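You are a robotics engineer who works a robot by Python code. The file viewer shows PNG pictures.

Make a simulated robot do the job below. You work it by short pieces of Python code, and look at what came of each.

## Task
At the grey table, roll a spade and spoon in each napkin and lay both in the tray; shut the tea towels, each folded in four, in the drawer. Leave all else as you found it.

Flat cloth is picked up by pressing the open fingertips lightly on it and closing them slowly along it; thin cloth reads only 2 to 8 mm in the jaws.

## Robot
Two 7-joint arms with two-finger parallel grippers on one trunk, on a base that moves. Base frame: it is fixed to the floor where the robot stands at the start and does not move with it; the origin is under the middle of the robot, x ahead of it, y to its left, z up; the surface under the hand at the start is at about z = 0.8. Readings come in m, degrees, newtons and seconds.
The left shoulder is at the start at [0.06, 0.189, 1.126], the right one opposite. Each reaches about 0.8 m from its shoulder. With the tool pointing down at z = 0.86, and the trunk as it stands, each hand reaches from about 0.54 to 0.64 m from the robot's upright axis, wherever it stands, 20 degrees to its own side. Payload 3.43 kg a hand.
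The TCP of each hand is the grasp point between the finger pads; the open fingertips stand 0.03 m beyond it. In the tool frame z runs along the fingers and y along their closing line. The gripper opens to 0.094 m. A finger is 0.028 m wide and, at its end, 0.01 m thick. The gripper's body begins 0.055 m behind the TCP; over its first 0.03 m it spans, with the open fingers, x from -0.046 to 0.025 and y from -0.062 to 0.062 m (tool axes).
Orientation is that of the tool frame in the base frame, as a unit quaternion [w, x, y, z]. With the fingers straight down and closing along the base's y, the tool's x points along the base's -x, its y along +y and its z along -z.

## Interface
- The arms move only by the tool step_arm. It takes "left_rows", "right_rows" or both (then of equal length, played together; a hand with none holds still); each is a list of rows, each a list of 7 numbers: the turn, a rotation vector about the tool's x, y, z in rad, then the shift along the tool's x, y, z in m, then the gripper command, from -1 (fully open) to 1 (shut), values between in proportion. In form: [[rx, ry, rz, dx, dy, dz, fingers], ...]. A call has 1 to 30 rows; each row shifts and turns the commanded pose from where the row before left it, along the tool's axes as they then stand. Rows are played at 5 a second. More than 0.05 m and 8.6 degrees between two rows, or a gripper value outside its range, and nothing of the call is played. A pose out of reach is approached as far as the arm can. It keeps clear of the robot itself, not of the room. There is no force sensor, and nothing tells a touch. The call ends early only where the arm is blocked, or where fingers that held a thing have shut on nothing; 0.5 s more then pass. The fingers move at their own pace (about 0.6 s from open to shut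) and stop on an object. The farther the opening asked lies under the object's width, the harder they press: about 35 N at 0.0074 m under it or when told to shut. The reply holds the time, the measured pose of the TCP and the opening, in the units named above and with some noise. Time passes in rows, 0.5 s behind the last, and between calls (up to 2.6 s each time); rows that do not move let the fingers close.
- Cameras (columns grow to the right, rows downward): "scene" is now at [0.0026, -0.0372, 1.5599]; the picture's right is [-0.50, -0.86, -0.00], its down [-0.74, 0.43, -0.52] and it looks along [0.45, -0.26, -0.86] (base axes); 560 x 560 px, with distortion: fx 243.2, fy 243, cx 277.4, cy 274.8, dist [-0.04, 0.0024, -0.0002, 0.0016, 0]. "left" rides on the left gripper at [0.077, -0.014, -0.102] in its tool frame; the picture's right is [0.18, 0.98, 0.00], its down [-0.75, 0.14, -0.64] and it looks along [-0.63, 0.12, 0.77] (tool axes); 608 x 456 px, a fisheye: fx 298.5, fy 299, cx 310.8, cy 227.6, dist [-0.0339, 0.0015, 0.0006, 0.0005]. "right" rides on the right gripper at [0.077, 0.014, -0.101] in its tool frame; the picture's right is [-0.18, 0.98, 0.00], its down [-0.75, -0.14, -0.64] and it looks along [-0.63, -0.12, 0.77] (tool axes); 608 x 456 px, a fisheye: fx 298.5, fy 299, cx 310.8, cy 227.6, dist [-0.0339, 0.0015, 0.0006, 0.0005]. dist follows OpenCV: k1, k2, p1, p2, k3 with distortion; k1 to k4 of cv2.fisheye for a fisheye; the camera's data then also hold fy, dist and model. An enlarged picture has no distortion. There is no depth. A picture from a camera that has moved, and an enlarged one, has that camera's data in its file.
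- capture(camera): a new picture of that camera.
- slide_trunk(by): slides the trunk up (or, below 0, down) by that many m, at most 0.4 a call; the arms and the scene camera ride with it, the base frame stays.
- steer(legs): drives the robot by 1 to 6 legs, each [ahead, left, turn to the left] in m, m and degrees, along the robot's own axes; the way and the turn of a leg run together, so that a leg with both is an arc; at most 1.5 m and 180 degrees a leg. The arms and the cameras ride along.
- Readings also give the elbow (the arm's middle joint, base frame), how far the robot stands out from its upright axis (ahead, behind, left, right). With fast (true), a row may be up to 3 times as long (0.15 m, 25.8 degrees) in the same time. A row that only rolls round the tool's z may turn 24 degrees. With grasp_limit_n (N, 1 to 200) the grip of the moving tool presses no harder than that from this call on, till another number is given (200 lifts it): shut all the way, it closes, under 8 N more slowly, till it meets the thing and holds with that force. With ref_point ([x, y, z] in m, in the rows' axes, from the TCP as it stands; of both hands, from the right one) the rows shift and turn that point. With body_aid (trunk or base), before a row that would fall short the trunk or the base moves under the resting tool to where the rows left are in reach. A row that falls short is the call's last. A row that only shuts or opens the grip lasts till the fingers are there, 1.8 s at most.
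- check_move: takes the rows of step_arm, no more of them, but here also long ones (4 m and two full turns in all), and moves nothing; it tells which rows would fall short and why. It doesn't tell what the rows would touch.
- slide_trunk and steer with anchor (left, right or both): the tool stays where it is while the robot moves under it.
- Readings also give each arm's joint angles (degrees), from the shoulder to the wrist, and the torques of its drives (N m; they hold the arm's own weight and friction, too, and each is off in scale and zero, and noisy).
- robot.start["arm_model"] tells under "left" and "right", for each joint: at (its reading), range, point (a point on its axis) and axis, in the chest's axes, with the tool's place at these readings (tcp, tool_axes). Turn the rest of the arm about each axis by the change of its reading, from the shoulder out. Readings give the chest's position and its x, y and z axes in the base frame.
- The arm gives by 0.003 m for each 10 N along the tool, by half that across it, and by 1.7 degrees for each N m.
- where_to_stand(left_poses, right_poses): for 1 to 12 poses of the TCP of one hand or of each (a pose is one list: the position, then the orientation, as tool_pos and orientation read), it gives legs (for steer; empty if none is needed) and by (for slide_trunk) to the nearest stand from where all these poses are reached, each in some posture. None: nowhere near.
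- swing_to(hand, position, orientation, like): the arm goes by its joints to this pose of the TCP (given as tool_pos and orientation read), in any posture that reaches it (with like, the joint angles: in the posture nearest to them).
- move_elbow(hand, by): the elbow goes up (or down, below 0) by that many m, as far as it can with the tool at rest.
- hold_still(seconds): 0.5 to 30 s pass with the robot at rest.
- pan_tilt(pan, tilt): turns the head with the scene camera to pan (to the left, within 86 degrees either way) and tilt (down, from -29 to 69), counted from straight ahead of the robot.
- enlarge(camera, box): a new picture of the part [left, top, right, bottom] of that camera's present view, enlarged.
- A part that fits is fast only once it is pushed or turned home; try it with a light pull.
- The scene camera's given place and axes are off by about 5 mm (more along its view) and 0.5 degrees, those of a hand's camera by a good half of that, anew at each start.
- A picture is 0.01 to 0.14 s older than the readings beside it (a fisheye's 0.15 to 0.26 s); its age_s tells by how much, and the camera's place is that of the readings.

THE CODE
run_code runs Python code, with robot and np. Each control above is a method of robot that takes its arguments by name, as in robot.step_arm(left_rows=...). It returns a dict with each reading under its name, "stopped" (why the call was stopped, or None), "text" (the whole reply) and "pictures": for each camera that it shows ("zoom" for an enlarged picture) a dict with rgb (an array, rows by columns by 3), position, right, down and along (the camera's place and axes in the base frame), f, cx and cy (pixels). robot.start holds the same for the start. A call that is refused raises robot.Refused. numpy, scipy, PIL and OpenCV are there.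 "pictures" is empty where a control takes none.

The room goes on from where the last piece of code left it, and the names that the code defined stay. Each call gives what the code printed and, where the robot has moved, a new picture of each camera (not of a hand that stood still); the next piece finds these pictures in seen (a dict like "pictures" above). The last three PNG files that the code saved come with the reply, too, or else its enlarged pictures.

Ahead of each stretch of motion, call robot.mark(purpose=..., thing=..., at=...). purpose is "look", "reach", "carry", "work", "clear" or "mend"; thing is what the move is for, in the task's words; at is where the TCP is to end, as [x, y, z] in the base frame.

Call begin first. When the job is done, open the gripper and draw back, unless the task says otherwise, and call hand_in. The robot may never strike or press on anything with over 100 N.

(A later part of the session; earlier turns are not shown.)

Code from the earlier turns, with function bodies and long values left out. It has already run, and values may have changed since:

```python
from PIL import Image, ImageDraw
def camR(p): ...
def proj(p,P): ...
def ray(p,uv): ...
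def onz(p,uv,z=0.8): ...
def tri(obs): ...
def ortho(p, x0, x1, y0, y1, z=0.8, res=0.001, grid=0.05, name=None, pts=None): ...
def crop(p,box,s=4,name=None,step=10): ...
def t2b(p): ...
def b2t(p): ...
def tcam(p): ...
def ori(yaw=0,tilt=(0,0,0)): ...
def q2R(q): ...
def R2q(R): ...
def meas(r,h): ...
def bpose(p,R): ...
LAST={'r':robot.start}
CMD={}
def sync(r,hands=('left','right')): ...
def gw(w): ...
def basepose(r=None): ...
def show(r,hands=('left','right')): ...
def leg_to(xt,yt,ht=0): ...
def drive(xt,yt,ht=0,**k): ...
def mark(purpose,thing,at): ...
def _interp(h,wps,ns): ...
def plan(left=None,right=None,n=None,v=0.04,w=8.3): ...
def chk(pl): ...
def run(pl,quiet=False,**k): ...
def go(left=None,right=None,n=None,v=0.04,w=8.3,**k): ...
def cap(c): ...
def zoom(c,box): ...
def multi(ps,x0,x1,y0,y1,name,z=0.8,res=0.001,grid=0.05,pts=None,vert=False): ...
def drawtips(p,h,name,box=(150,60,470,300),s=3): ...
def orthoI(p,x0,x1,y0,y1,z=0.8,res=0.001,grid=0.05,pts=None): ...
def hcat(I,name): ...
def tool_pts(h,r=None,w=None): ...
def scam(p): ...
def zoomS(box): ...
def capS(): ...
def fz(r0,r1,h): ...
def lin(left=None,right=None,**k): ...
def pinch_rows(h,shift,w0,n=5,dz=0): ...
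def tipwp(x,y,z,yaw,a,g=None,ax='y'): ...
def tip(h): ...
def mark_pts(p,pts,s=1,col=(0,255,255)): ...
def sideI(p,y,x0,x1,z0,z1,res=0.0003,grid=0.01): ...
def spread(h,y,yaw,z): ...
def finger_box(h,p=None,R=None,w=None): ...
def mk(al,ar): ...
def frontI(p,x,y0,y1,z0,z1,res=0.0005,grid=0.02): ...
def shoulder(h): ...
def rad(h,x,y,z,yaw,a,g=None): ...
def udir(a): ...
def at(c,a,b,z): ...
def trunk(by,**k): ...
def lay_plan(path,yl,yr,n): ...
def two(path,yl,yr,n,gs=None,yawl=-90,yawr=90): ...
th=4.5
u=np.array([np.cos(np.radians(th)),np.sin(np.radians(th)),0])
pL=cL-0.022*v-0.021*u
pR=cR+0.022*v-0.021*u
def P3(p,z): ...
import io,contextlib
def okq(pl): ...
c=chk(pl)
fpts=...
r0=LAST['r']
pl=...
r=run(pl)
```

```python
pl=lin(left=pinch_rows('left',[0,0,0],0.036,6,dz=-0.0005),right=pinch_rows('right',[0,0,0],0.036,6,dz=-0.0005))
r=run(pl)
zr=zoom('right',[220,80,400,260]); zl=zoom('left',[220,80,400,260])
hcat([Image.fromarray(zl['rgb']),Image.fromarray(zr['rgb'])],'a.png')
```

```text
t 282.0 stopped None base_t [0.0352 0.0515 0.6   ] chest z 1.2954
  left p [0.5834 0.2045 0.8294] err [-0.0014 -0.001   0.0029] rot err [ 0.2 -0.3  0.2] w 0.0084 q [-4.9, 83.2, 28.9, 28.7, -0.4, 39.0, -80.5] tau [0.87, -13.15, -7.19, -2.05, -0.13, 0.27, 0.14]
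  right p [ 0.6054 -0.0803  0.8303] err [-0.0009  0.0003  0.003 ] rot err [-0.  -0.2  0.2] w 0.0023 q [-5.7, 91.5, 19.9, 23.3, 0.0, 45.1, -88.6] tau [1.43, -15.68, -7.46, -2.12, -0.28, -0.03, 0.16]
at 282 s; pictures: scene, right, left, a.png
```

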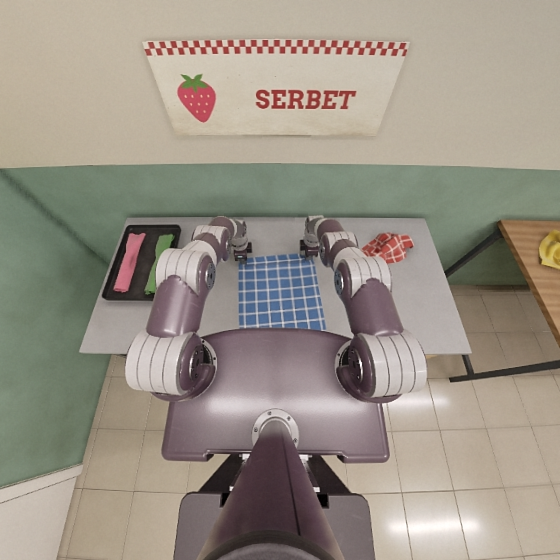

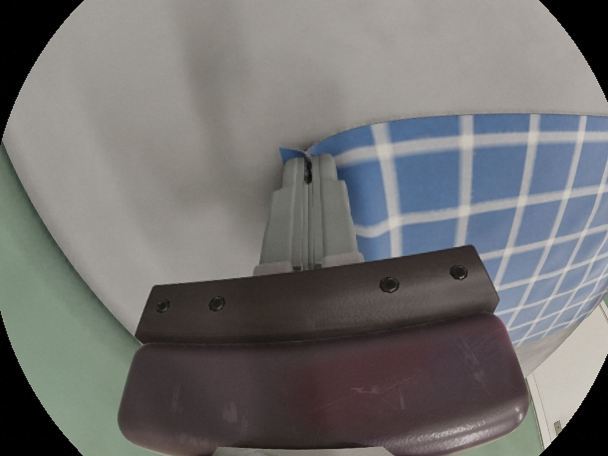

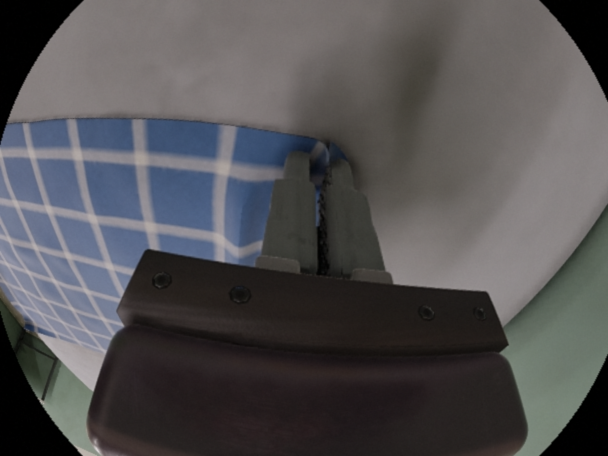

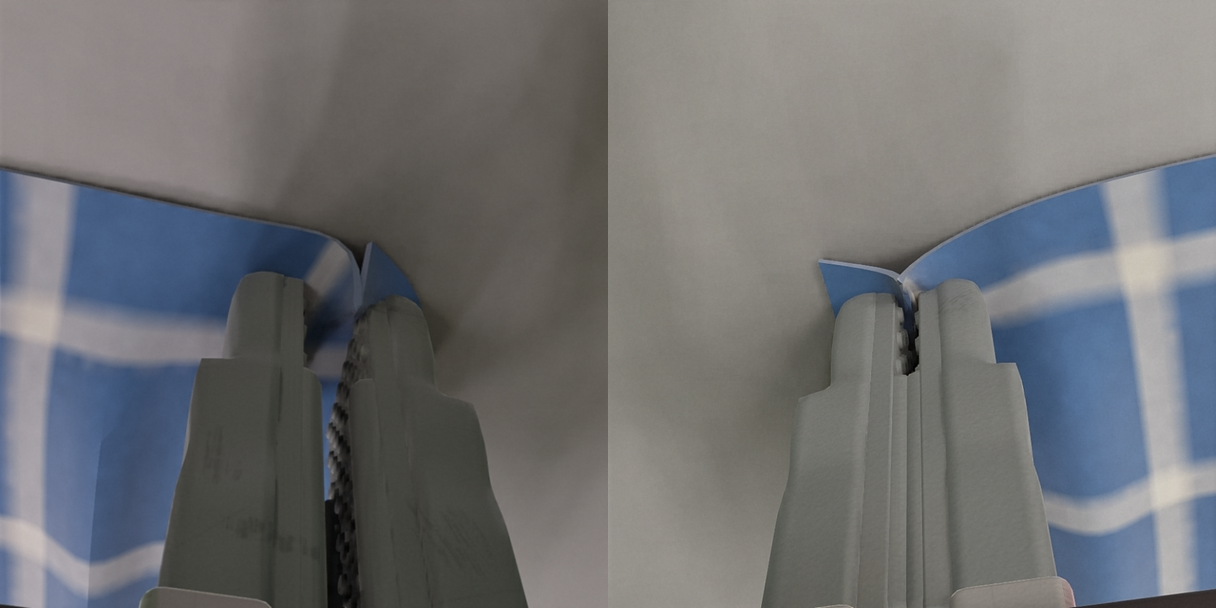

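```python
mark('work','blue tea towel',[0.22,0.035,0.84])
pl=plan(left=[(CMD['left'][0]+[0,0,0.008],None,1),(CMD['left'][0]+[0,0,0.035],None,1)],right=[(CMD['right'][0]+[0,0,0.008],None,1),(CMD['right'][0]+[-0.004,0,0.035],None,1)],n=[2,2])
r=run(pl)
zr=zoom('right',[220,80,400,260]); zl=zoom('left',[220,80,400,260])
hcat([Image.fromarray(zl['rgb']),Image.fromarray(zr['rgb'])],'a.png')
```

```text
t 283.4 stopped None base_t [0.0352 0.0515 0.6   ] chest z 1.2955
  left p [0.5832 0.2045 0.8623] err [-0.0016 -0.001   0.0008] rot err [ 0.2 -0.1  0. ] w 0.0084 q [-4.9, 73.7, 33.6, 34.3, -0.3, 38.1, -80.6] tau [0.88, -15.59, -9.92, -3.7, -0.2, 0.16, 0.14]
  right p [ 0.6007 -0.0807  0.8635] err [-0.0016 -0.0002  0.0012] rot err [-0.1 -0.1  0.2] w 0.0023 q [-5.8, 78.7, 28.3, 30.7, -0.1, 42.1, -88.4] tau [0.65, -18.08, -9.52, -3.06, -0.1, 0.07, 0.18]
at 284 s; pictures: scene, right, left, a.png
```

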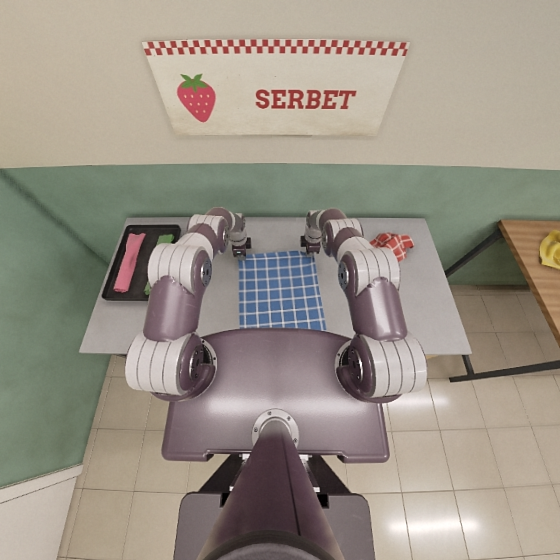

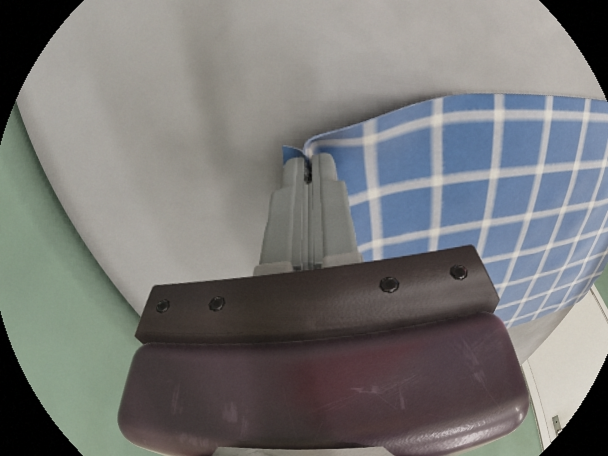

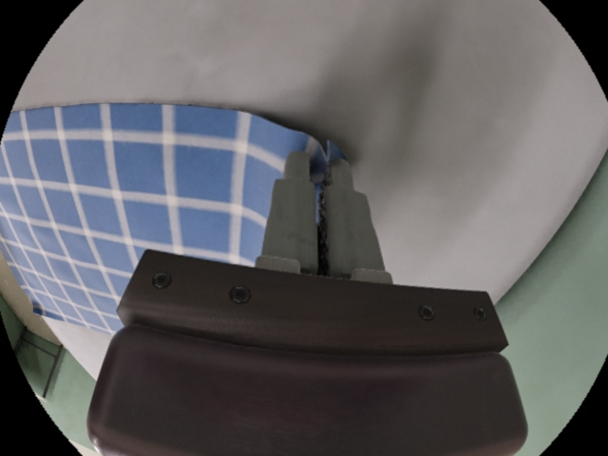

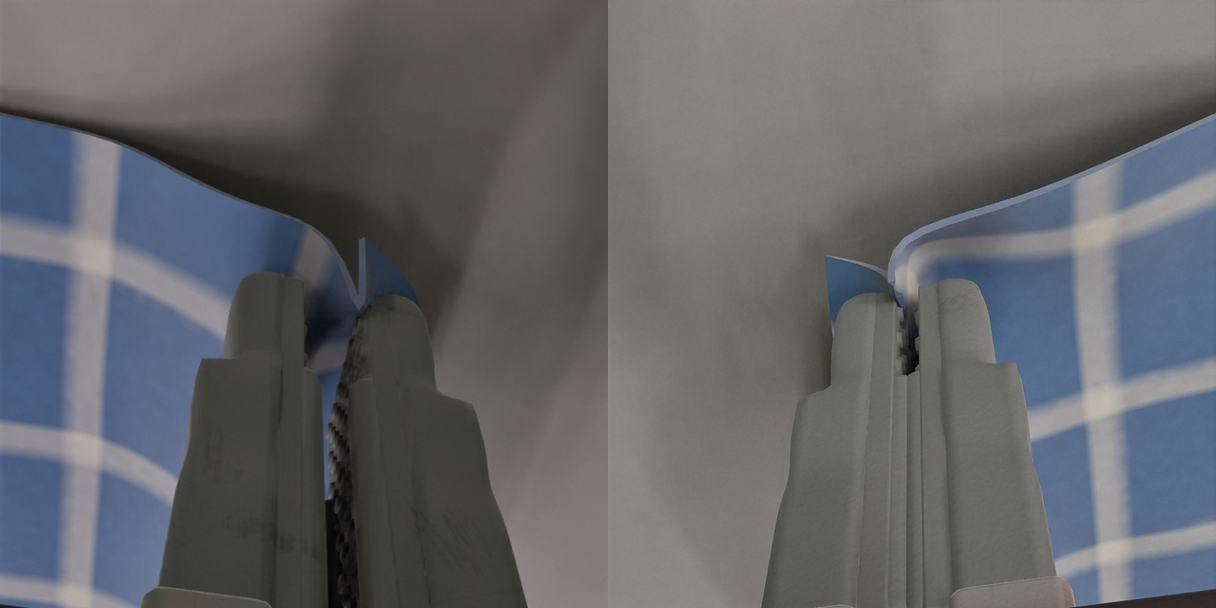

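```python
xs=[(0.577,0.580,0.882,0.2045,-0.080),(0.50,0.503,0.942,0.198,-0.086),(0.41,0.415,0.962,0.191,-0.093),(0.32,0.328,0.925,0.184,-0.10),(0.27,0.28,0.875,0.18,-0.104)]
L=[tipwp(a,yl,z,-90+th*f,-aa,1) for (a,b,z,yl,yr),f,aa in zip(xs,(0.8,0.6,0.5,0.5,0.5),(0,3,5,5,5))]
Rr=[tipwp(b,yr,z,90+th*f,-aa,1) for (a,b,z,yl,yr),f,aa in zip(xs,(0.8,0.6,0.5,0.5,0.5),(0,3,5,5,5))]
pl=plan(left=L,right=Rr,n=[3,3,3,3,3]); c=chk(pl)
if 'every row' in c['text']:
    r=run(pl)
    pr=cap('right'); pl_=cap('left')
    hcat([orthoI(pl_,0.13,0.55,0.03,0.30,z=0.802,res=0.0006),orthoI(pr,0.13,0.55,-0.23,0.04,z=0.799,res=0.0006)],'b.png')
```

```text
check 15 rows: left hand would fall short: row 13 (row 13: joint 3 at its end (1 is at the shoulder); short by 0.024 m and 0.0 degrees; another posture of the arm reaches the last pose; with body_aid the robot looks for a place from which the rows are in reach)
right hand would fall short: row 13 (row 13: joint 3 at its end (1 is at the shoulder); short by 0.019 m and 0.0 degrees; another posture of the arm reaches the last pose; with body_aid the robot looks for a place from which the rows are in reach)
at 284 s; pictures: scene
```

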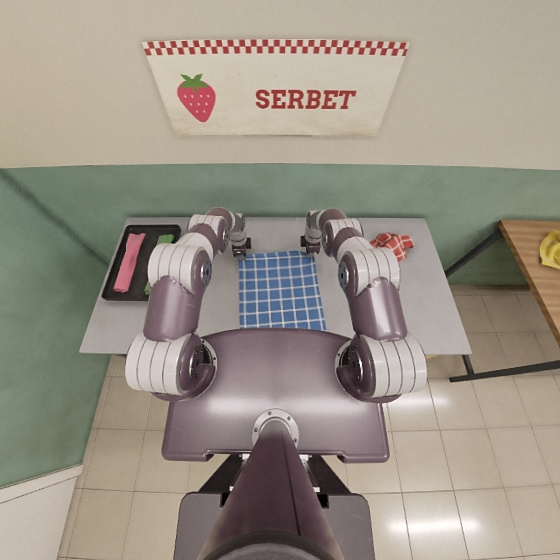

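```python
def foldplan(xs,tl,n):
    fs=[0.8,0.6]+[0.5]*10
    L=[tipwp(a,yl,z,-90+th*f,aa,1) for (a,b,z,yl,yr),f,aa in zip(xs,fs,tl)]
    Rr=[tipwp(b,yr,z,90+th*f,aa,1) for (a,b,z,yl,yr),f,aa in zip(xs,fs,tl)]
    return plan(left=L,right=Rr,n=n)
end=[(0.205,0.215,0.812,0.175,-0.108)]
for tl in [(0,0,0,0,0,0),(0,0,0,5,5,5),(0,0,3,8,10,10),(0,0,5,12,15,15)]:
    print(tl); c=chk(foldplan(xs+end,tl,[3,3,3,3,3,3]))
```

```text
(0, 0, 0, 0, 0, 0)
check 18 rows: every row is in reach
(0, 0, 0, 5, 5, 5)
check 18 rows: right hand would fall short: row 16, 17, 18 (row 16: joint 3 at its end (1 is at the shoulder); short by 0.015 m and 0.0 degrees; another posture of the arm reaches the last pose; with body_aid the robot looks for a place from which the rows are in reach)
(0, 0, 3, 8, 10, 10)
check 18 rows: left hand would fall short: row 18 (row 18: joint 3, 7 at its end (1 is at the shoulder); short by 0.008 m and 0.0 degrees; another posture of the arm reaches the last pose; with body_aid the robot looks for a place from which the rows are in reach)
right hand would fall short: row 17, 18 (row 17: joint 3 at its end (1 is at the shoulder); short by 0.006 m and 0.0 degrees; another posture of the arm reaches the last pose; with body_aid the robot looks for a place from which the rows are in reach)
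(0, 0, 5, 12, 15, 15)
check 18 rows: every row is in reach
at 284 s; pictures: scene
```

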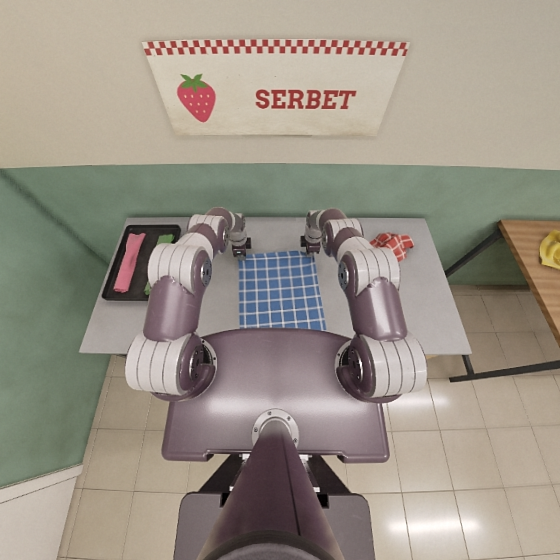

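```python
pl=foldplan(xs,(0,0,0,0,0),[3,3,3,3,3]); c=chk(pl)
if 'every row' in c['text']:
    r=run(pl)
    pr=cap('right'); pl_=cap('left')
    hcat([orthoI(pl_,0.13,0.55,0.03,0.30,z=0.802,res=0.0006),orthoI(pr,0.13,0.55,-0.23,0.04,z=0.799,res=0.0006)],'b.png')
```

```text
check 15 rows: every row is in reach
t 287.8 stopped None base_t [0.0352 0.0515 0.6   ] chest z 1.2937
  left p [0.2687 0.1794 0.9058] err [-0.0013 -0.0006  0.0008] rot err [ 0.1 -0.2 -0.2] w 0.0084 q [-20.5, 16.7, 83.5, 89.2, 1.6, -9.8, -69.3] tau [0.48, -6.85, -5.91, 0.89, -0.03, 0.17, 0.14]
  right p [ 0.2786 -0.105   0.9059] err [-0.0014 -0.001   0.0009] rot err [ 0.2 -0.3  0.1] w 0.0023 q [-8.8, 16.8, 83.4, 89.7, -0.8, -10.2, -82.3] tau [0.49, -8.25, -5.44, 1.19, 0.18, 0.1, 0.12]
at 288 s; pictures: scene, right, left, b.png
```

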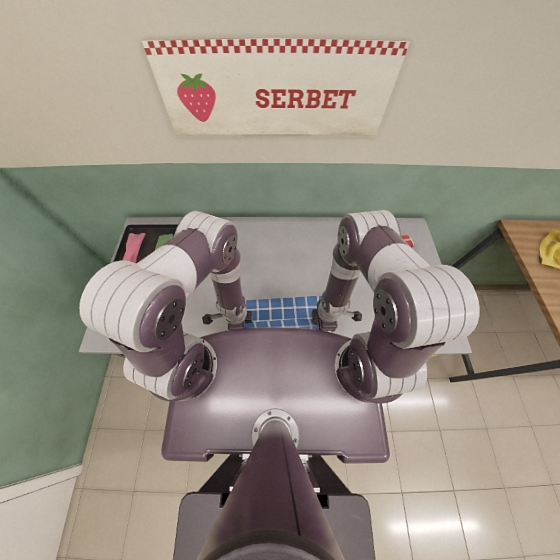

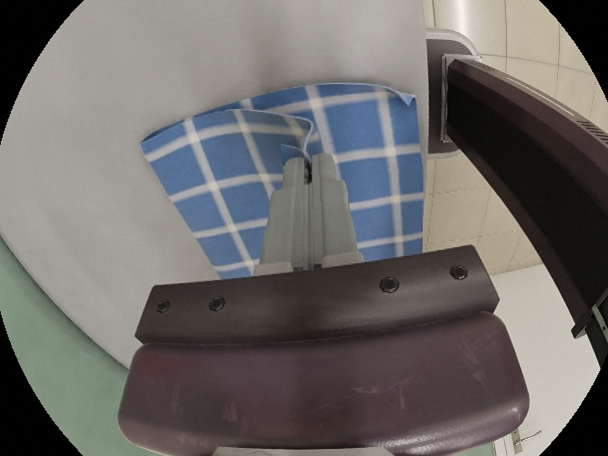

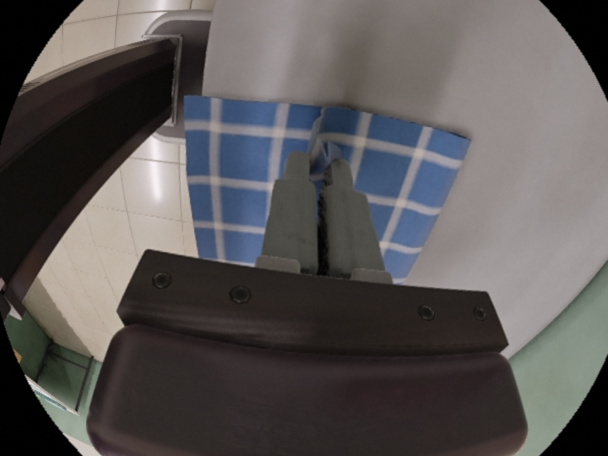

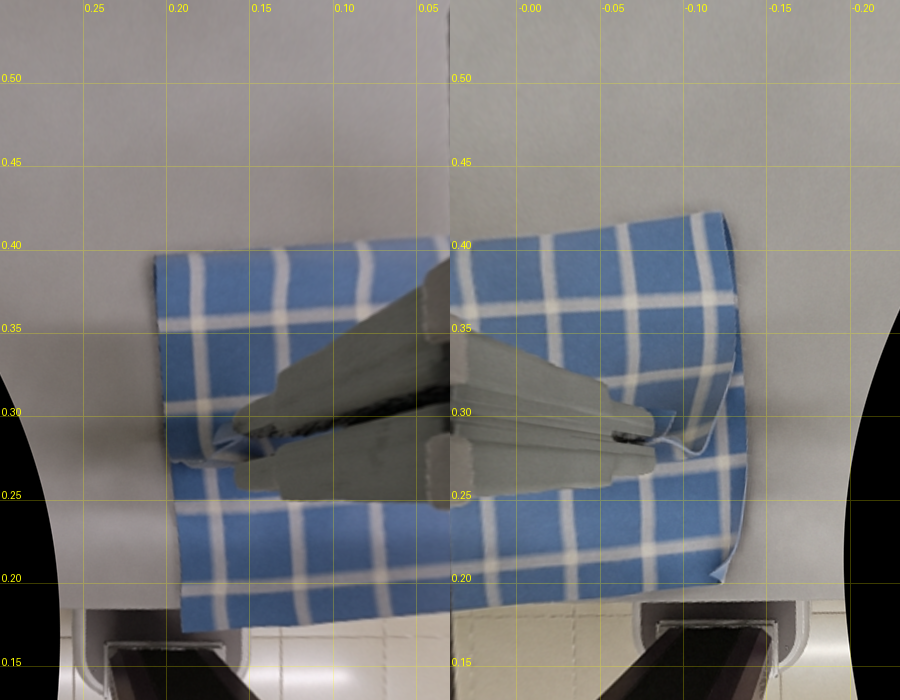

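```python
th=5
def fin(dx=0):
    W=[(0.228,0.247,0.858,0.171,-0.113),(0.20,0.223,0.83,0.165,-0.119),(0.189,0.214,0.809,0.163,-0.121)]
    L=[tipwp(a+dx,yl,z,-90+t,0,1) for (a,b,z,yl,yr),t in zip(W,(3,4,5))]
    Rr=[tipwp(b+dx,yr,z,90+t,0,1) for (a,b,z,yl,yr),t in zip(W,(3,4,5))]
    return plan(left=L,right=Rr,n=[2,2,2])
c=chk(fin())
```

```text
check 6 rows: left hand would fall short: row 3, 4, 5, 6 (row 3: the arm would meet the robot's body; short by 0.019 m and 0.0 degrees; the last pose is in reach with the trunk moved by 0.05 m; with body_aid the robot looks for a place from which the rows are in reach)
at 288 s; pictures: scene
```

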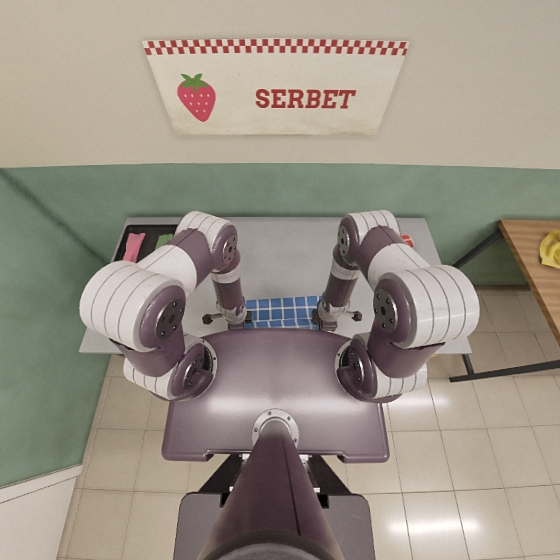

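```python
r=drive(-0.015,0.0515,0.6)
W=[(0.20,0.222,0.84,0.168,-0.116),(0.189,0.214,0.81,0.163,-0.121)]
L=[tipwp(a,yl,z,-90+t,0,1) for (a,b,z,yl,yr),t in zip(W,(4,5))]
Rr=[tipwp(b,yr,z,90+t,0,1) for (a,b,z,yl,yr),t in zip(W,(4,5))]
pl=plan(left=L,right=Rr,n=[2,2]); c=chk(pl)
if 'every row' in c['text']:
    r=run(pl)
    pr=cap('right'); pl_=cap('left')
    hcat([orthoI(pl_,0.13,0.55,0.03,0.30,z=0.802,res=0.0006),orthoI(pr,0.13,0.55,-0.23,0.04,z=0.799,res=0.0006)],'b.png')
```

```text
t 289.3 stopped None base_t [-0.0164  0.0584  0.    ] chest z 1.2935
  left p [0.218  0.1797 0.9056] err [0. 0. 0.] rot err [0. 0. 0.] w 0.0084 q [-20.4, 16.9, 83.4, 89.0, 1.1, -9.5, -69.0] tau [0.91, -6.58, -6.23, 0.43, -0.04, 0.16, 0.11]
  right p [ 0.2275 -0.104   0.9063] err [0. 0. 0.] rot err [0. 0. 0.] w 0.0023 q [-8.9, 16.8, 83.4, 89.6, -0.7, -10.3, -82.3] tau [0.63, -7.64, -5.59, 0.77, 0.07, 0.13, 0.17]
check 4 rows: every row is in reach
t 290.7 stopped None base_t [-0.0162  0.0585  0.    ] chest z 1.2912
  left p [0.19   0.1633 0.8401] err [0.001  0.0003 0.0001] rot err [0.1 0.1 0. ] w 0.0084 q [-29.0, 35.5, 83.2, 78.6, 0.1, -17.1, -56.5] tau [0.93, -7.05, -4.5, 1.12, -0.07, 0.19, 0.14]
  right p [ 0.2146 -0.1212  0.8389] err [ 0.0006 -0.0002 -0.0011] rot err [ 0.   0.2 -0.1] w 0.0023 q [-4.3, 36.0, 82.7, 78.4, 0.0, -16.9, -90.2] tau [1.01, -8.63, -3.99, 1.64, 0.08, 0.12, 0.1]
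at 291 s; pictures: scene, right, left, b.png
```

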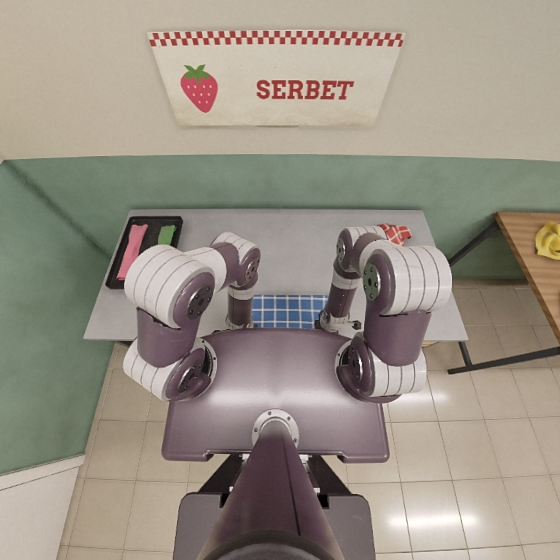

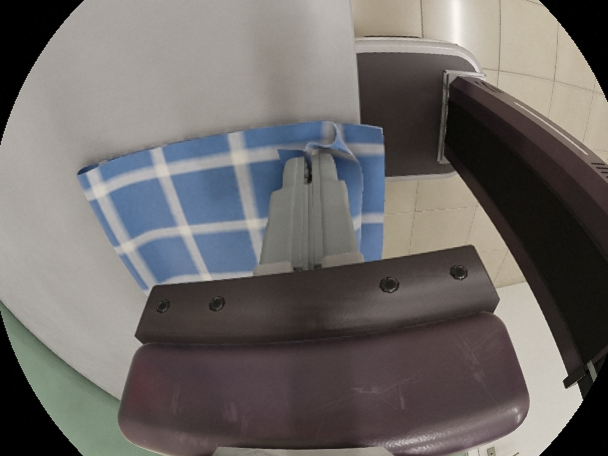

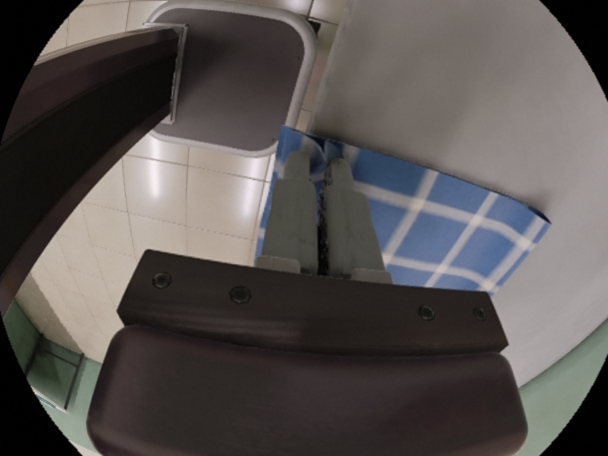

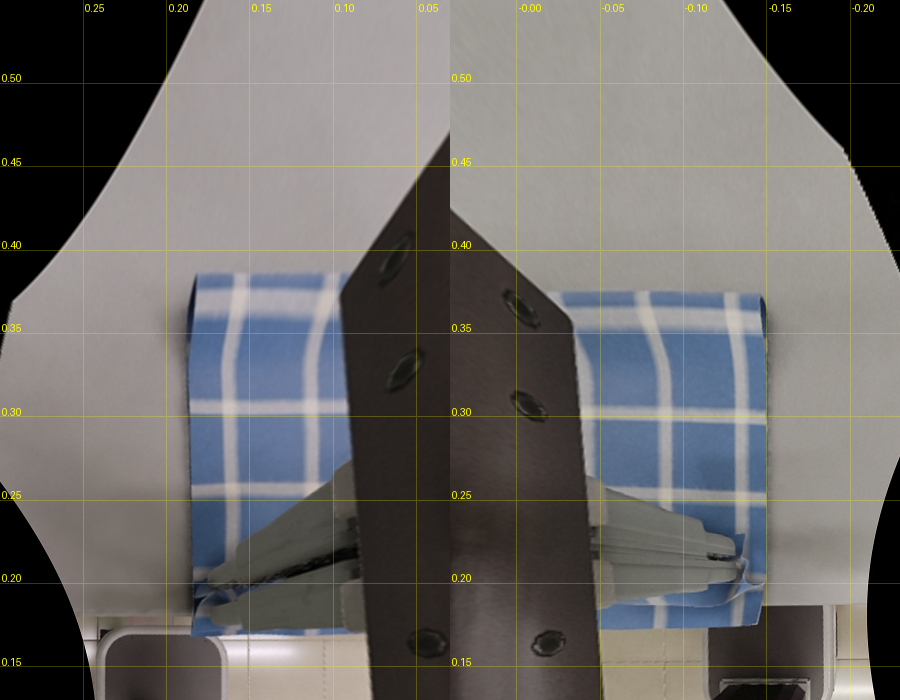

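```python
mark('clear','blue tea towel',[0.2,0.02,0.91])
L=[tipwp(0.187,0.163,0.811,-87,0,1),tipwp(0.186,0.163,0.814,-87,0,gw(0.03)),tipwp(0.186,0.163,0.84,-87,0,gw(0.05)),tipwp(0.21,0.163,0.88,-88,0,gw(0.05))]
Rr=[tipwp(0.191,-0.121,0.812,91,0,1),tipwp(0.188,-0.121,0.815,90,0,gw(0.03)),tipwp(0.188,-0.121,0.84,90,0,gw(0.05)),tipwp(0.21,-0.121,0.88,90,0,gw(0.05))]
pl=plan(left=L,right=Rr,n=[2,2,2,2]); c=chk(pl)
if 'every row' in c['text']:
    r=run(pl)
    pr=cap('right'); pl_=cap('left')
    hcat([orthoI(pl_,0.13,0.45,0.0,0.27,z=0.802,res=0.0006),orthoI(pr,0.13,0.45,-0.23,0.04,z=0.799,res=0.0006)],'b.png')
```

```text
check 8 rows: every row is in reach
t 293.1 stopped None base_t [-0.0162  0.0585  0.    ] chest z 1.2911
  left p [0.2105 0.1628 0.9101] err [ 0.0005 -0.0002  0.0001] rot err [ 0.   0.  -0.1] w 0.0498 q [-26.0, 18.7, 78.5, 94.1, 0.1, -11.3, -62.5] tau [0.34, -6.78, -5.68, 0.66, 0.07, 0.09, 0.11]
  right p [ 0.2109 -0.1213  0.9095] err [ 0.0009 -0.0003 -0.0005] rot err [-0.1  0.1  0.1] w 0.0505 q [-4.2, 18.3, 79.9, 96.8, -0.1, -14.9, -85.5] tau [0.48, -7.53, -4.89, 1.49, 0.09, 0.09, 0.12]
at 293 s; pictures: scene, right, left, b.png
```

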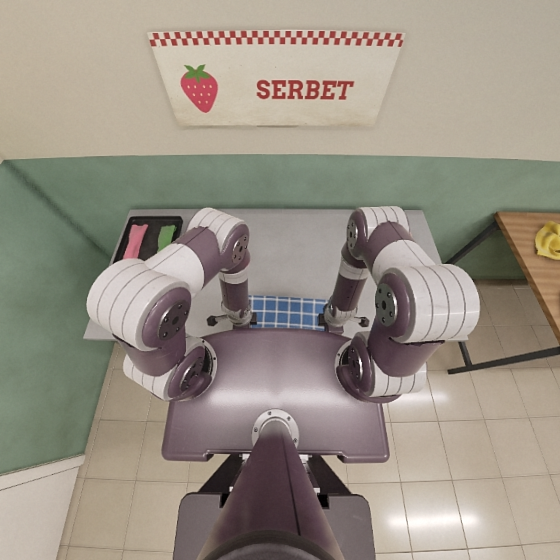

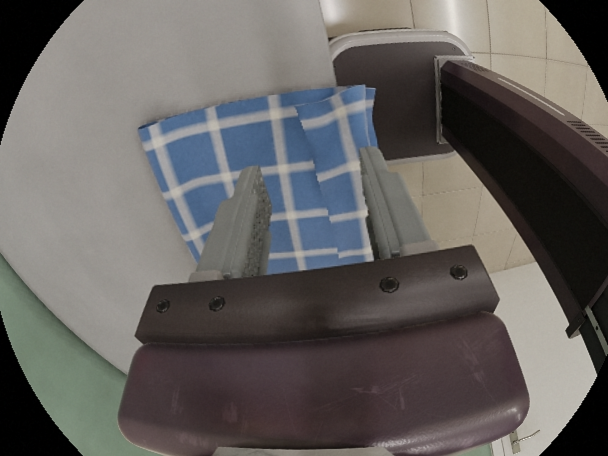

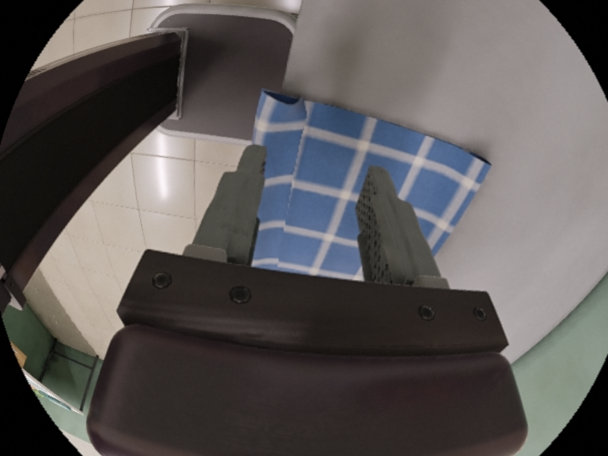

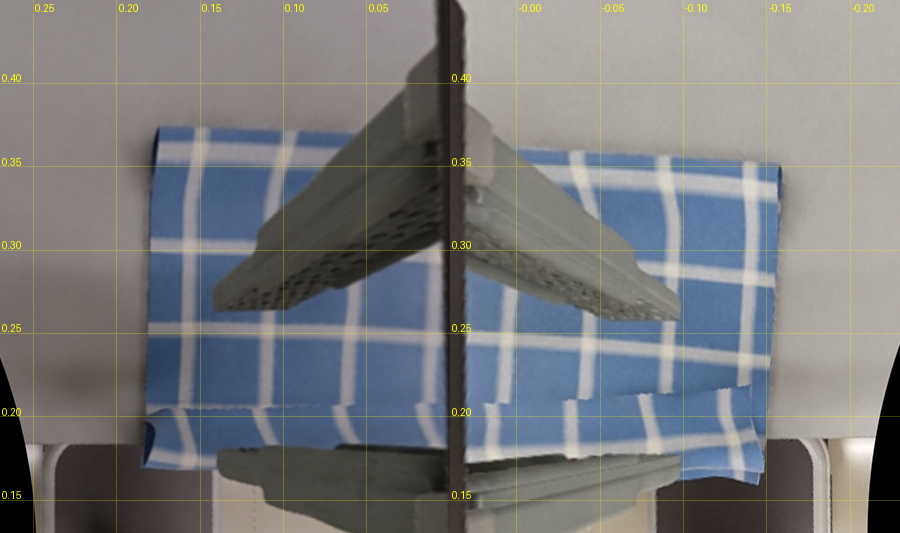

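```python
mark('mend','blue tea towel',[0.27,0.02,0.84])
L=[tipwp(0.305,0.135,0.825,-90,0,1),tipwp(0.31,0.135,0.7990,-90,0,1),tipwp(0.435,0.14,0.7990,-90,0,1),tipwp(0.43,0.14,0.815,-90,0,1)]
Rr=[tipwp(0.29,-0.115,0.825,90,0,1),tipwp(0.295,-0.115,0.8000,90,0,1),tipwp(0.435,-0.11,0.8000,90,0,1),tipwp(0.43,-0.11,0.816,90,0,1)]
pl=plan(left=L,right=Rr,n=[4,3,6,1]); c=chk(pl)
if 'every row' in c['text']:
    r=run(pl)
    pr=cap('right'); pl_=cap('left')
    hcat([orthoI(pl_,0.2,0.55,0.0,0.27,z=0.802,res=0.0006),orthoI(pr,0.2,0.55,-0.23,0.04,z=0.799,res=0.0006)],'b.png')
    zs=zoomS([220,245,340,345]); orthoI(zs,0.2,0.55,-0.2,0.25,z=0.80,res=0.0006).save('a.png')
```

```text
check 14 rows: every row is in reach
t 296.5 stopped None base_t [-0.0162  0.0585  0.    ] chest z 1.2898
  left p [0.4309 0.14   0.8436] err [ 0.0009  0.     -0.0014] rot err [ 0.2 -0.   0.1] w 0.0 q [-15.3, 63.5, 35.9, 65.0, -0.3, 15.5, -74.6] tau [0.16, -14.63, -8.51, -1.44, 0.0, 0.15, 0.16]
  right p [ 0.4313 -0.1108  0.8448] err [ 0.0013 -0.0008 -0.0012] rot err [ 0.  0. -0.] w 0.0 q [-3.2, 57.6, 46.9, 60.1, -0.2, 15.4, -86.3] tau [0.37, -14.83, -7.88, -1.44, 0.13, 0.16, 0.09]
at 297 s; pictures: scene, right, left, b.png, a.png
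```

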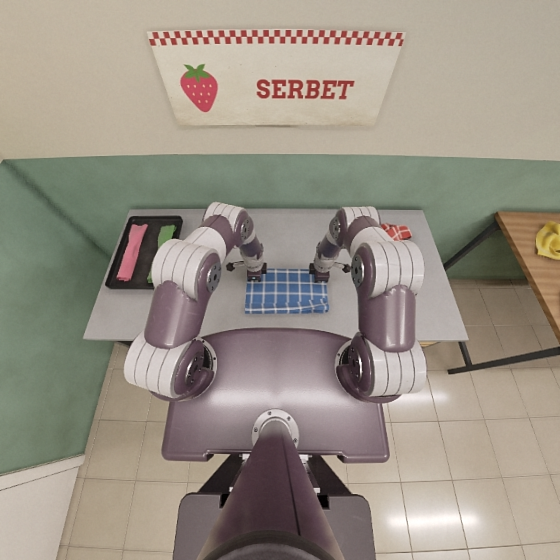

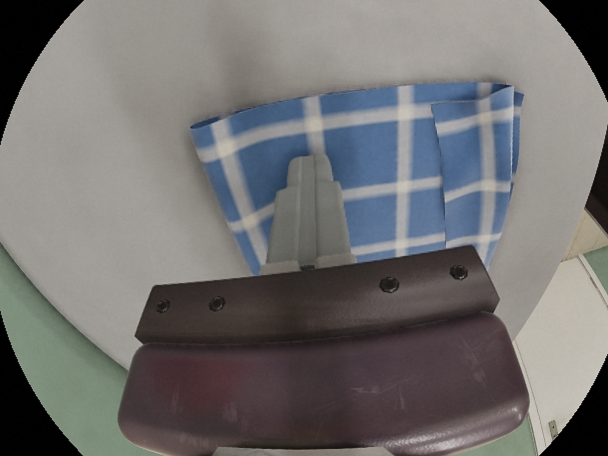

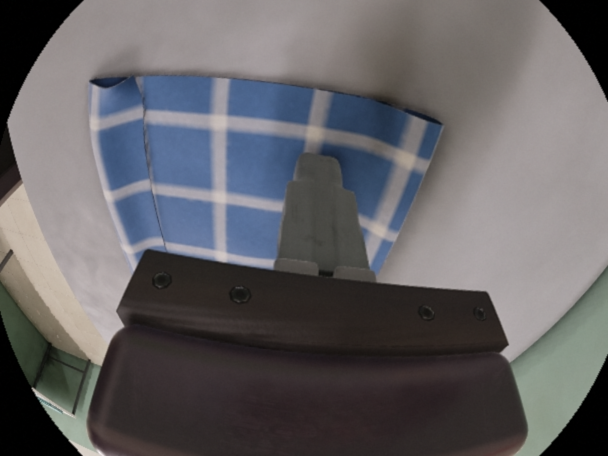

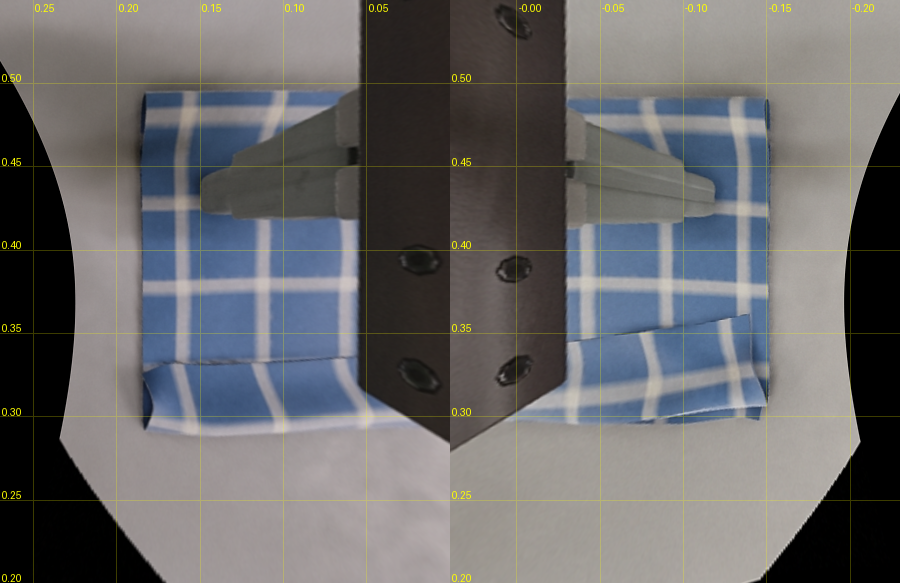

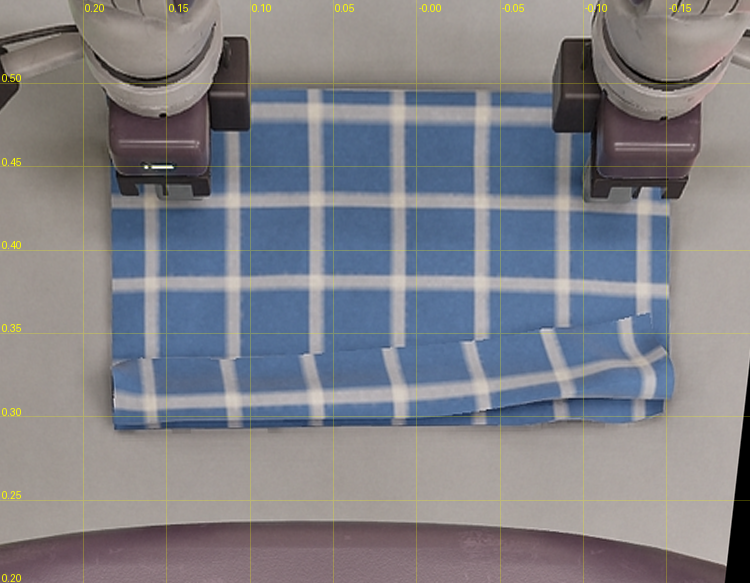

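```python
L=[tipwp(0.36,0.145,0.8048,-90,0,1),tipwp(0.30,0.147,0.8048,-90,0,1),tipwp(0.262,0.15,0.807,-90,0,1),tipwp(0.255,0.155,0.835,-90,0,gw(0.03))]
Rr=[tipwp(0.382,-0.115,0.8058,90,0,1),tipwp(0.31,-0.117,0.8058,90,0,1),tipwp(0.265,-0.12,0.808,90,0,1),tipwp(0.255,-0.125,0.836,90,0,gw(0.03))]
pl=plan(left=L,right=Rr,n=[3,4,2,2]); c=chk(pl)
if 'every row' in c['text']:
    r=run(pl)
    pr=cap('right'); pl_=cap('left')
    hcat([orthoI(pl_,0.17,0.52,0.0,0.27,z=0.802,res=0.0006),orthoI(pr,0.17,0.52,-0.23,0.04,z=0.799,res=0.0006)],'b.png')
    zs=zoomS([220,245,340,345]); orthoI(zs,0.2,0.55,-0.2,0.25,z=0.80,res=0.0006).save('a.png')
```

```text
check 11 rows: every row is in reach
t 299.2 stopped None base_t [-0.0162  0.0585  0.    ] chest z 1.2962
  left p [0.2558 0.1554 0.8648] err [ 0.0008  0.0004 -0.0002] rot err [0.1 0.2 0.1] w 0.03 q [-22.9, 41.0, 63.7, 86.6, 0.4, -11.1, -67.8] tau [0.52, -9.18, -5.95, 0.62, 0.01, 0.16, 0.11]
  right p [ 0.256  -0.1254  0.8658] err [ 0.001  -0.0004 -0.0002] rot err [ 0.1  0.2 -0. ] w 0.03 q [-2.1, 36.4, 71.2, 84.7, -0.3, -12.1, -87.3] tau [-0.03, -9.79, -5.13, 1.1, 0.15, 0.12, 0.11]
at 299 s; pictures: scene, right, left, b.png, a.png
```

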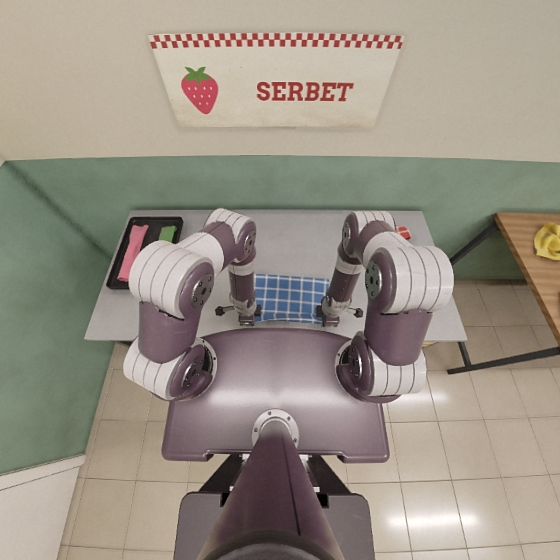

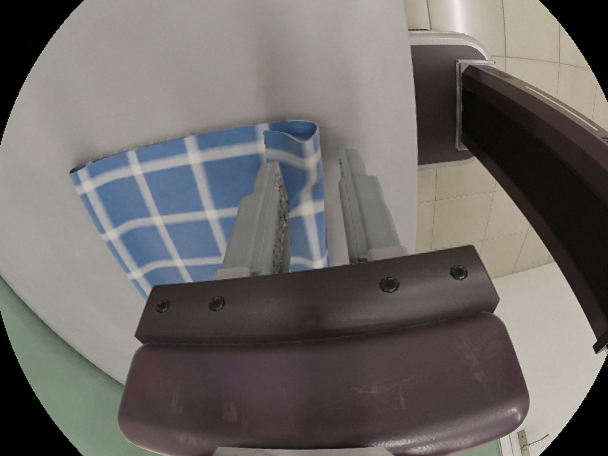

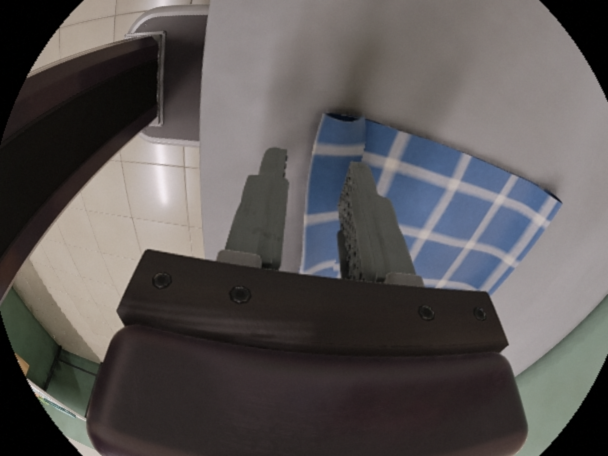

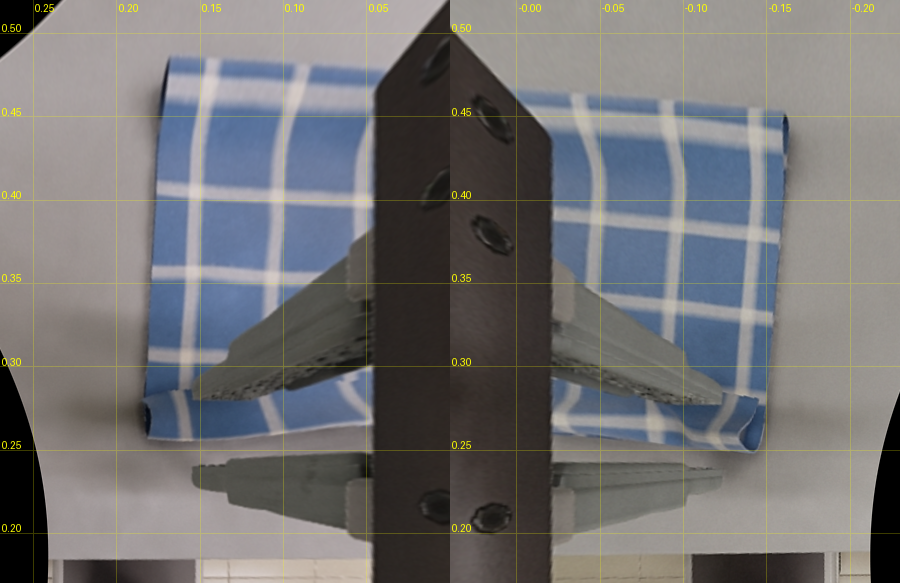

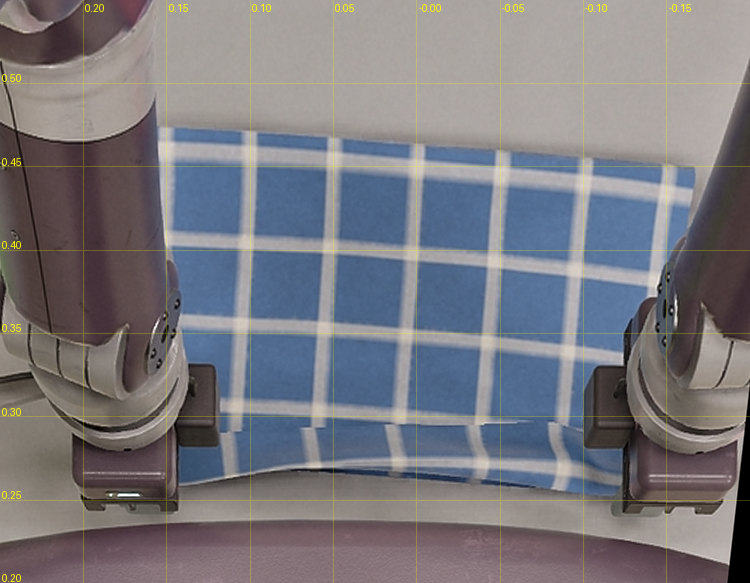

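```python
def spread(h,xc,y,z,yaw,a=2,w=0.088,n=6,dirn=-1,ang=0):
    "the finger on the far side rests, the other one sweeps"
    e=udir(ang); W=[]
    R=ori(yaw+ang,np.array([-e[1],e[0],0])*a*(-dirn)); ax=R[:,1]*np.sign(R[:,1]@e)
    p0=np.array([xc,y,z])-0.03*R[:,2]
    return p0,R,[(p0+dirn*ax*w*i/n/2,R,gw(w*i/n)) for i in range(1,n+1)]
print(udir(0))
pl0,Rl,WL=spread('left',0.306,0.128,0.7990,-90,ang=-3); pr0,Rr_,WR=spread('right',0.306,-0.10,0.8000,90,ang=-3)
pl=plan(left=[(pl0+[0,0,0.022],Rl,1),(pl0,Rl,1)]+WL+[(WL[-1][0]+[-0.005,0,0.035],Rl,gw(0.088))],right=[(pr0+[0,0,0.022],Rr_,1),(pr0,Rr_,1)]+WR+[(WR[-1][0]+[-0.005,0,0.035],Rr_,gw(0.088))],n=[3,3,1,1,1,1,1,2,2]); c=chk(pl)
if 'every row' in c['text']:
    r=run(pl)
    pr=cap('right'); pl_=cap('left')
    hcat([orthoI(pl_,0.17,0.52,0.0,0.27,z=0.802,res=0.0006),orthoI(pr,0.17,0.52,-0.23,0.04,z=0.799,res=0.0006)],'b.png')
    zs=zoomS([220,245,340,345]); orthoI(zs,0.2,0.55,-0.2,0.25,z=0.80,res=0.0006).save('a.png')
```

```text
[1. 0. 0.]
check 15 rows: every row is in reach
t 303.0 stopped None base_t [-0.0162  0.0585  0.    ] chest z 1.2933
  left p [0.2592 0.1307 0.8646] err [ 0.0011  0.0005 -0.0009] rot err [ 0.  -0.1  0.1] w 0.0882 q [-27.3, 46.7, 52.6, 91.8, -4.5, -9.4, -61.6] tau [0.36, -10.76, -5.51, 1.01, 0.04, 0.05, 0.12]
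  right p [ 0.2603 -0.0982  0.8664] err [ 0.0022 -0.0005 -0.0001] rot err [-0.1  0.2 -0.3] w 0.0885 q [-8.9, 39.3, 64.9, 87.7, -2.1, -9.8, -75.5] tau [0.22, -11.15, -4.54, 1.73, 0.12, 0.05, 0.11]
at 303 s; pictures: scene, right, left, b.png, a.png
```

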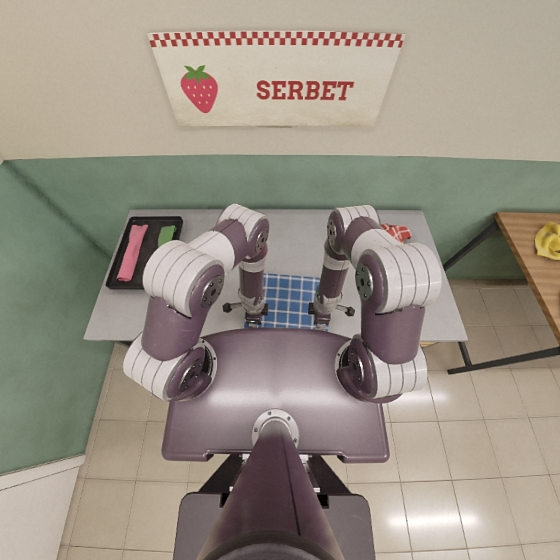

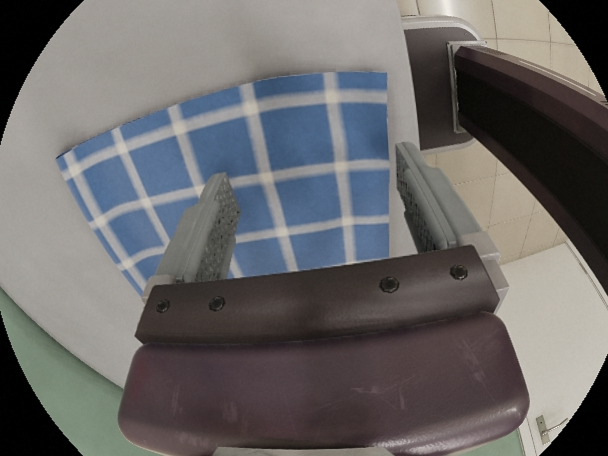

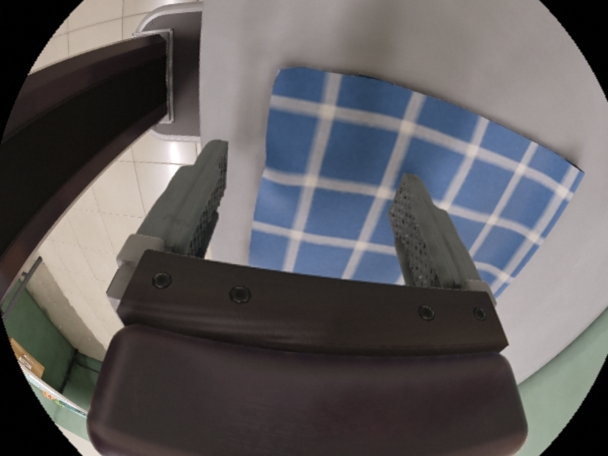

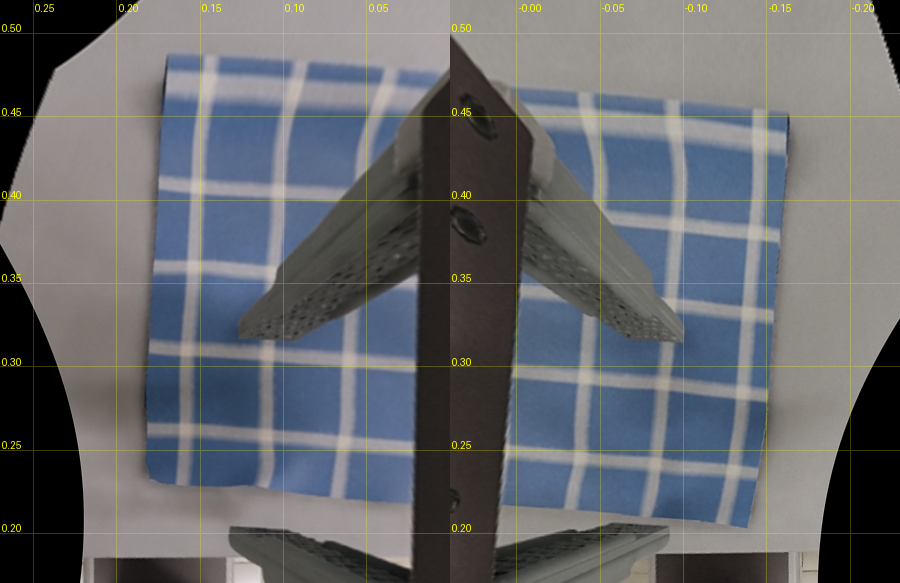

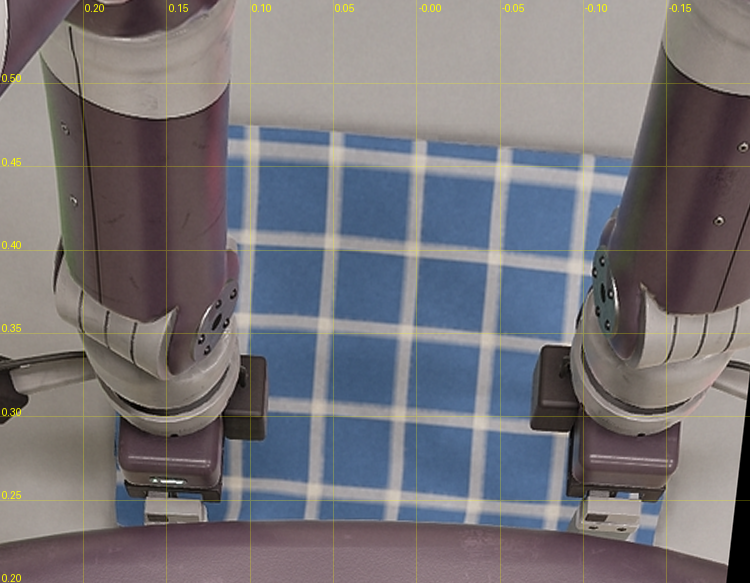

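```python
th=-4.7; u=udir(th); v=np.array([-u[1],u[0],0])
eL=np.array([0.2295,0.155,0]); eR=np.array([0.2055,-0.114,0]); w0=0.032
pL=eL+u*(0.0035+w0/2); pR=eR+u*(0.0035+w0/2)
mark('mend','blue tea towel',[0.24,0.02,0.83])
pl=plan(left=[(P3(pL,0.846),ori(-90+th),gw(w0))],right=[(P3(pR,0.847),ori(90+th),gw(w0))],n=[4]); c=chk(pl)
r0=run(pl)
pr=cap('right'); pl_=cap('left')
hcat([orthoI(pl_,0.17,0.33,0.08,0.24,z=0.802,res=0.0003,grid=0.02,pts=fpts('left',w0)),orthoI(pr,0.15,0.31,-0.2,-0.04,z=0.799,res=0.0003,grid=0.02,pts=fpts('right',w0))],'b.png')
```

```text
check 4 rows: every row is in reach
t 304.1 stopped None base_t [-0.0162  0.0585  0.    ] chest z 1.2907
  left p [0.2494 0.1535 0.8458] err [ 0.0005  0.0001 -0.0002] rot err [ 0.   0.2 -0. ] w 0.0323 q [-23.9, 47.2, 58.8, 88.6, -0.1, -14.5, -71.1] tau [0.13, -10.09, -5.41, 1.39, 0.06, 0.16, 0.11]
  right p [ 0.2265 -0.1162  0.8461] err [ 0.0015 -0.0006 -0.0009] rot err [0.3 0.2 0.1] w 0.0315 q [-5.1, 42.3, 69.3, 88.5, -0.8, -20.1, -79.1] tau [-0.18, -9.97, -3.87, 2.1, 0.17, 0.18, 0.1]
at 304 s; pictures: scene, right, left, b.png
```

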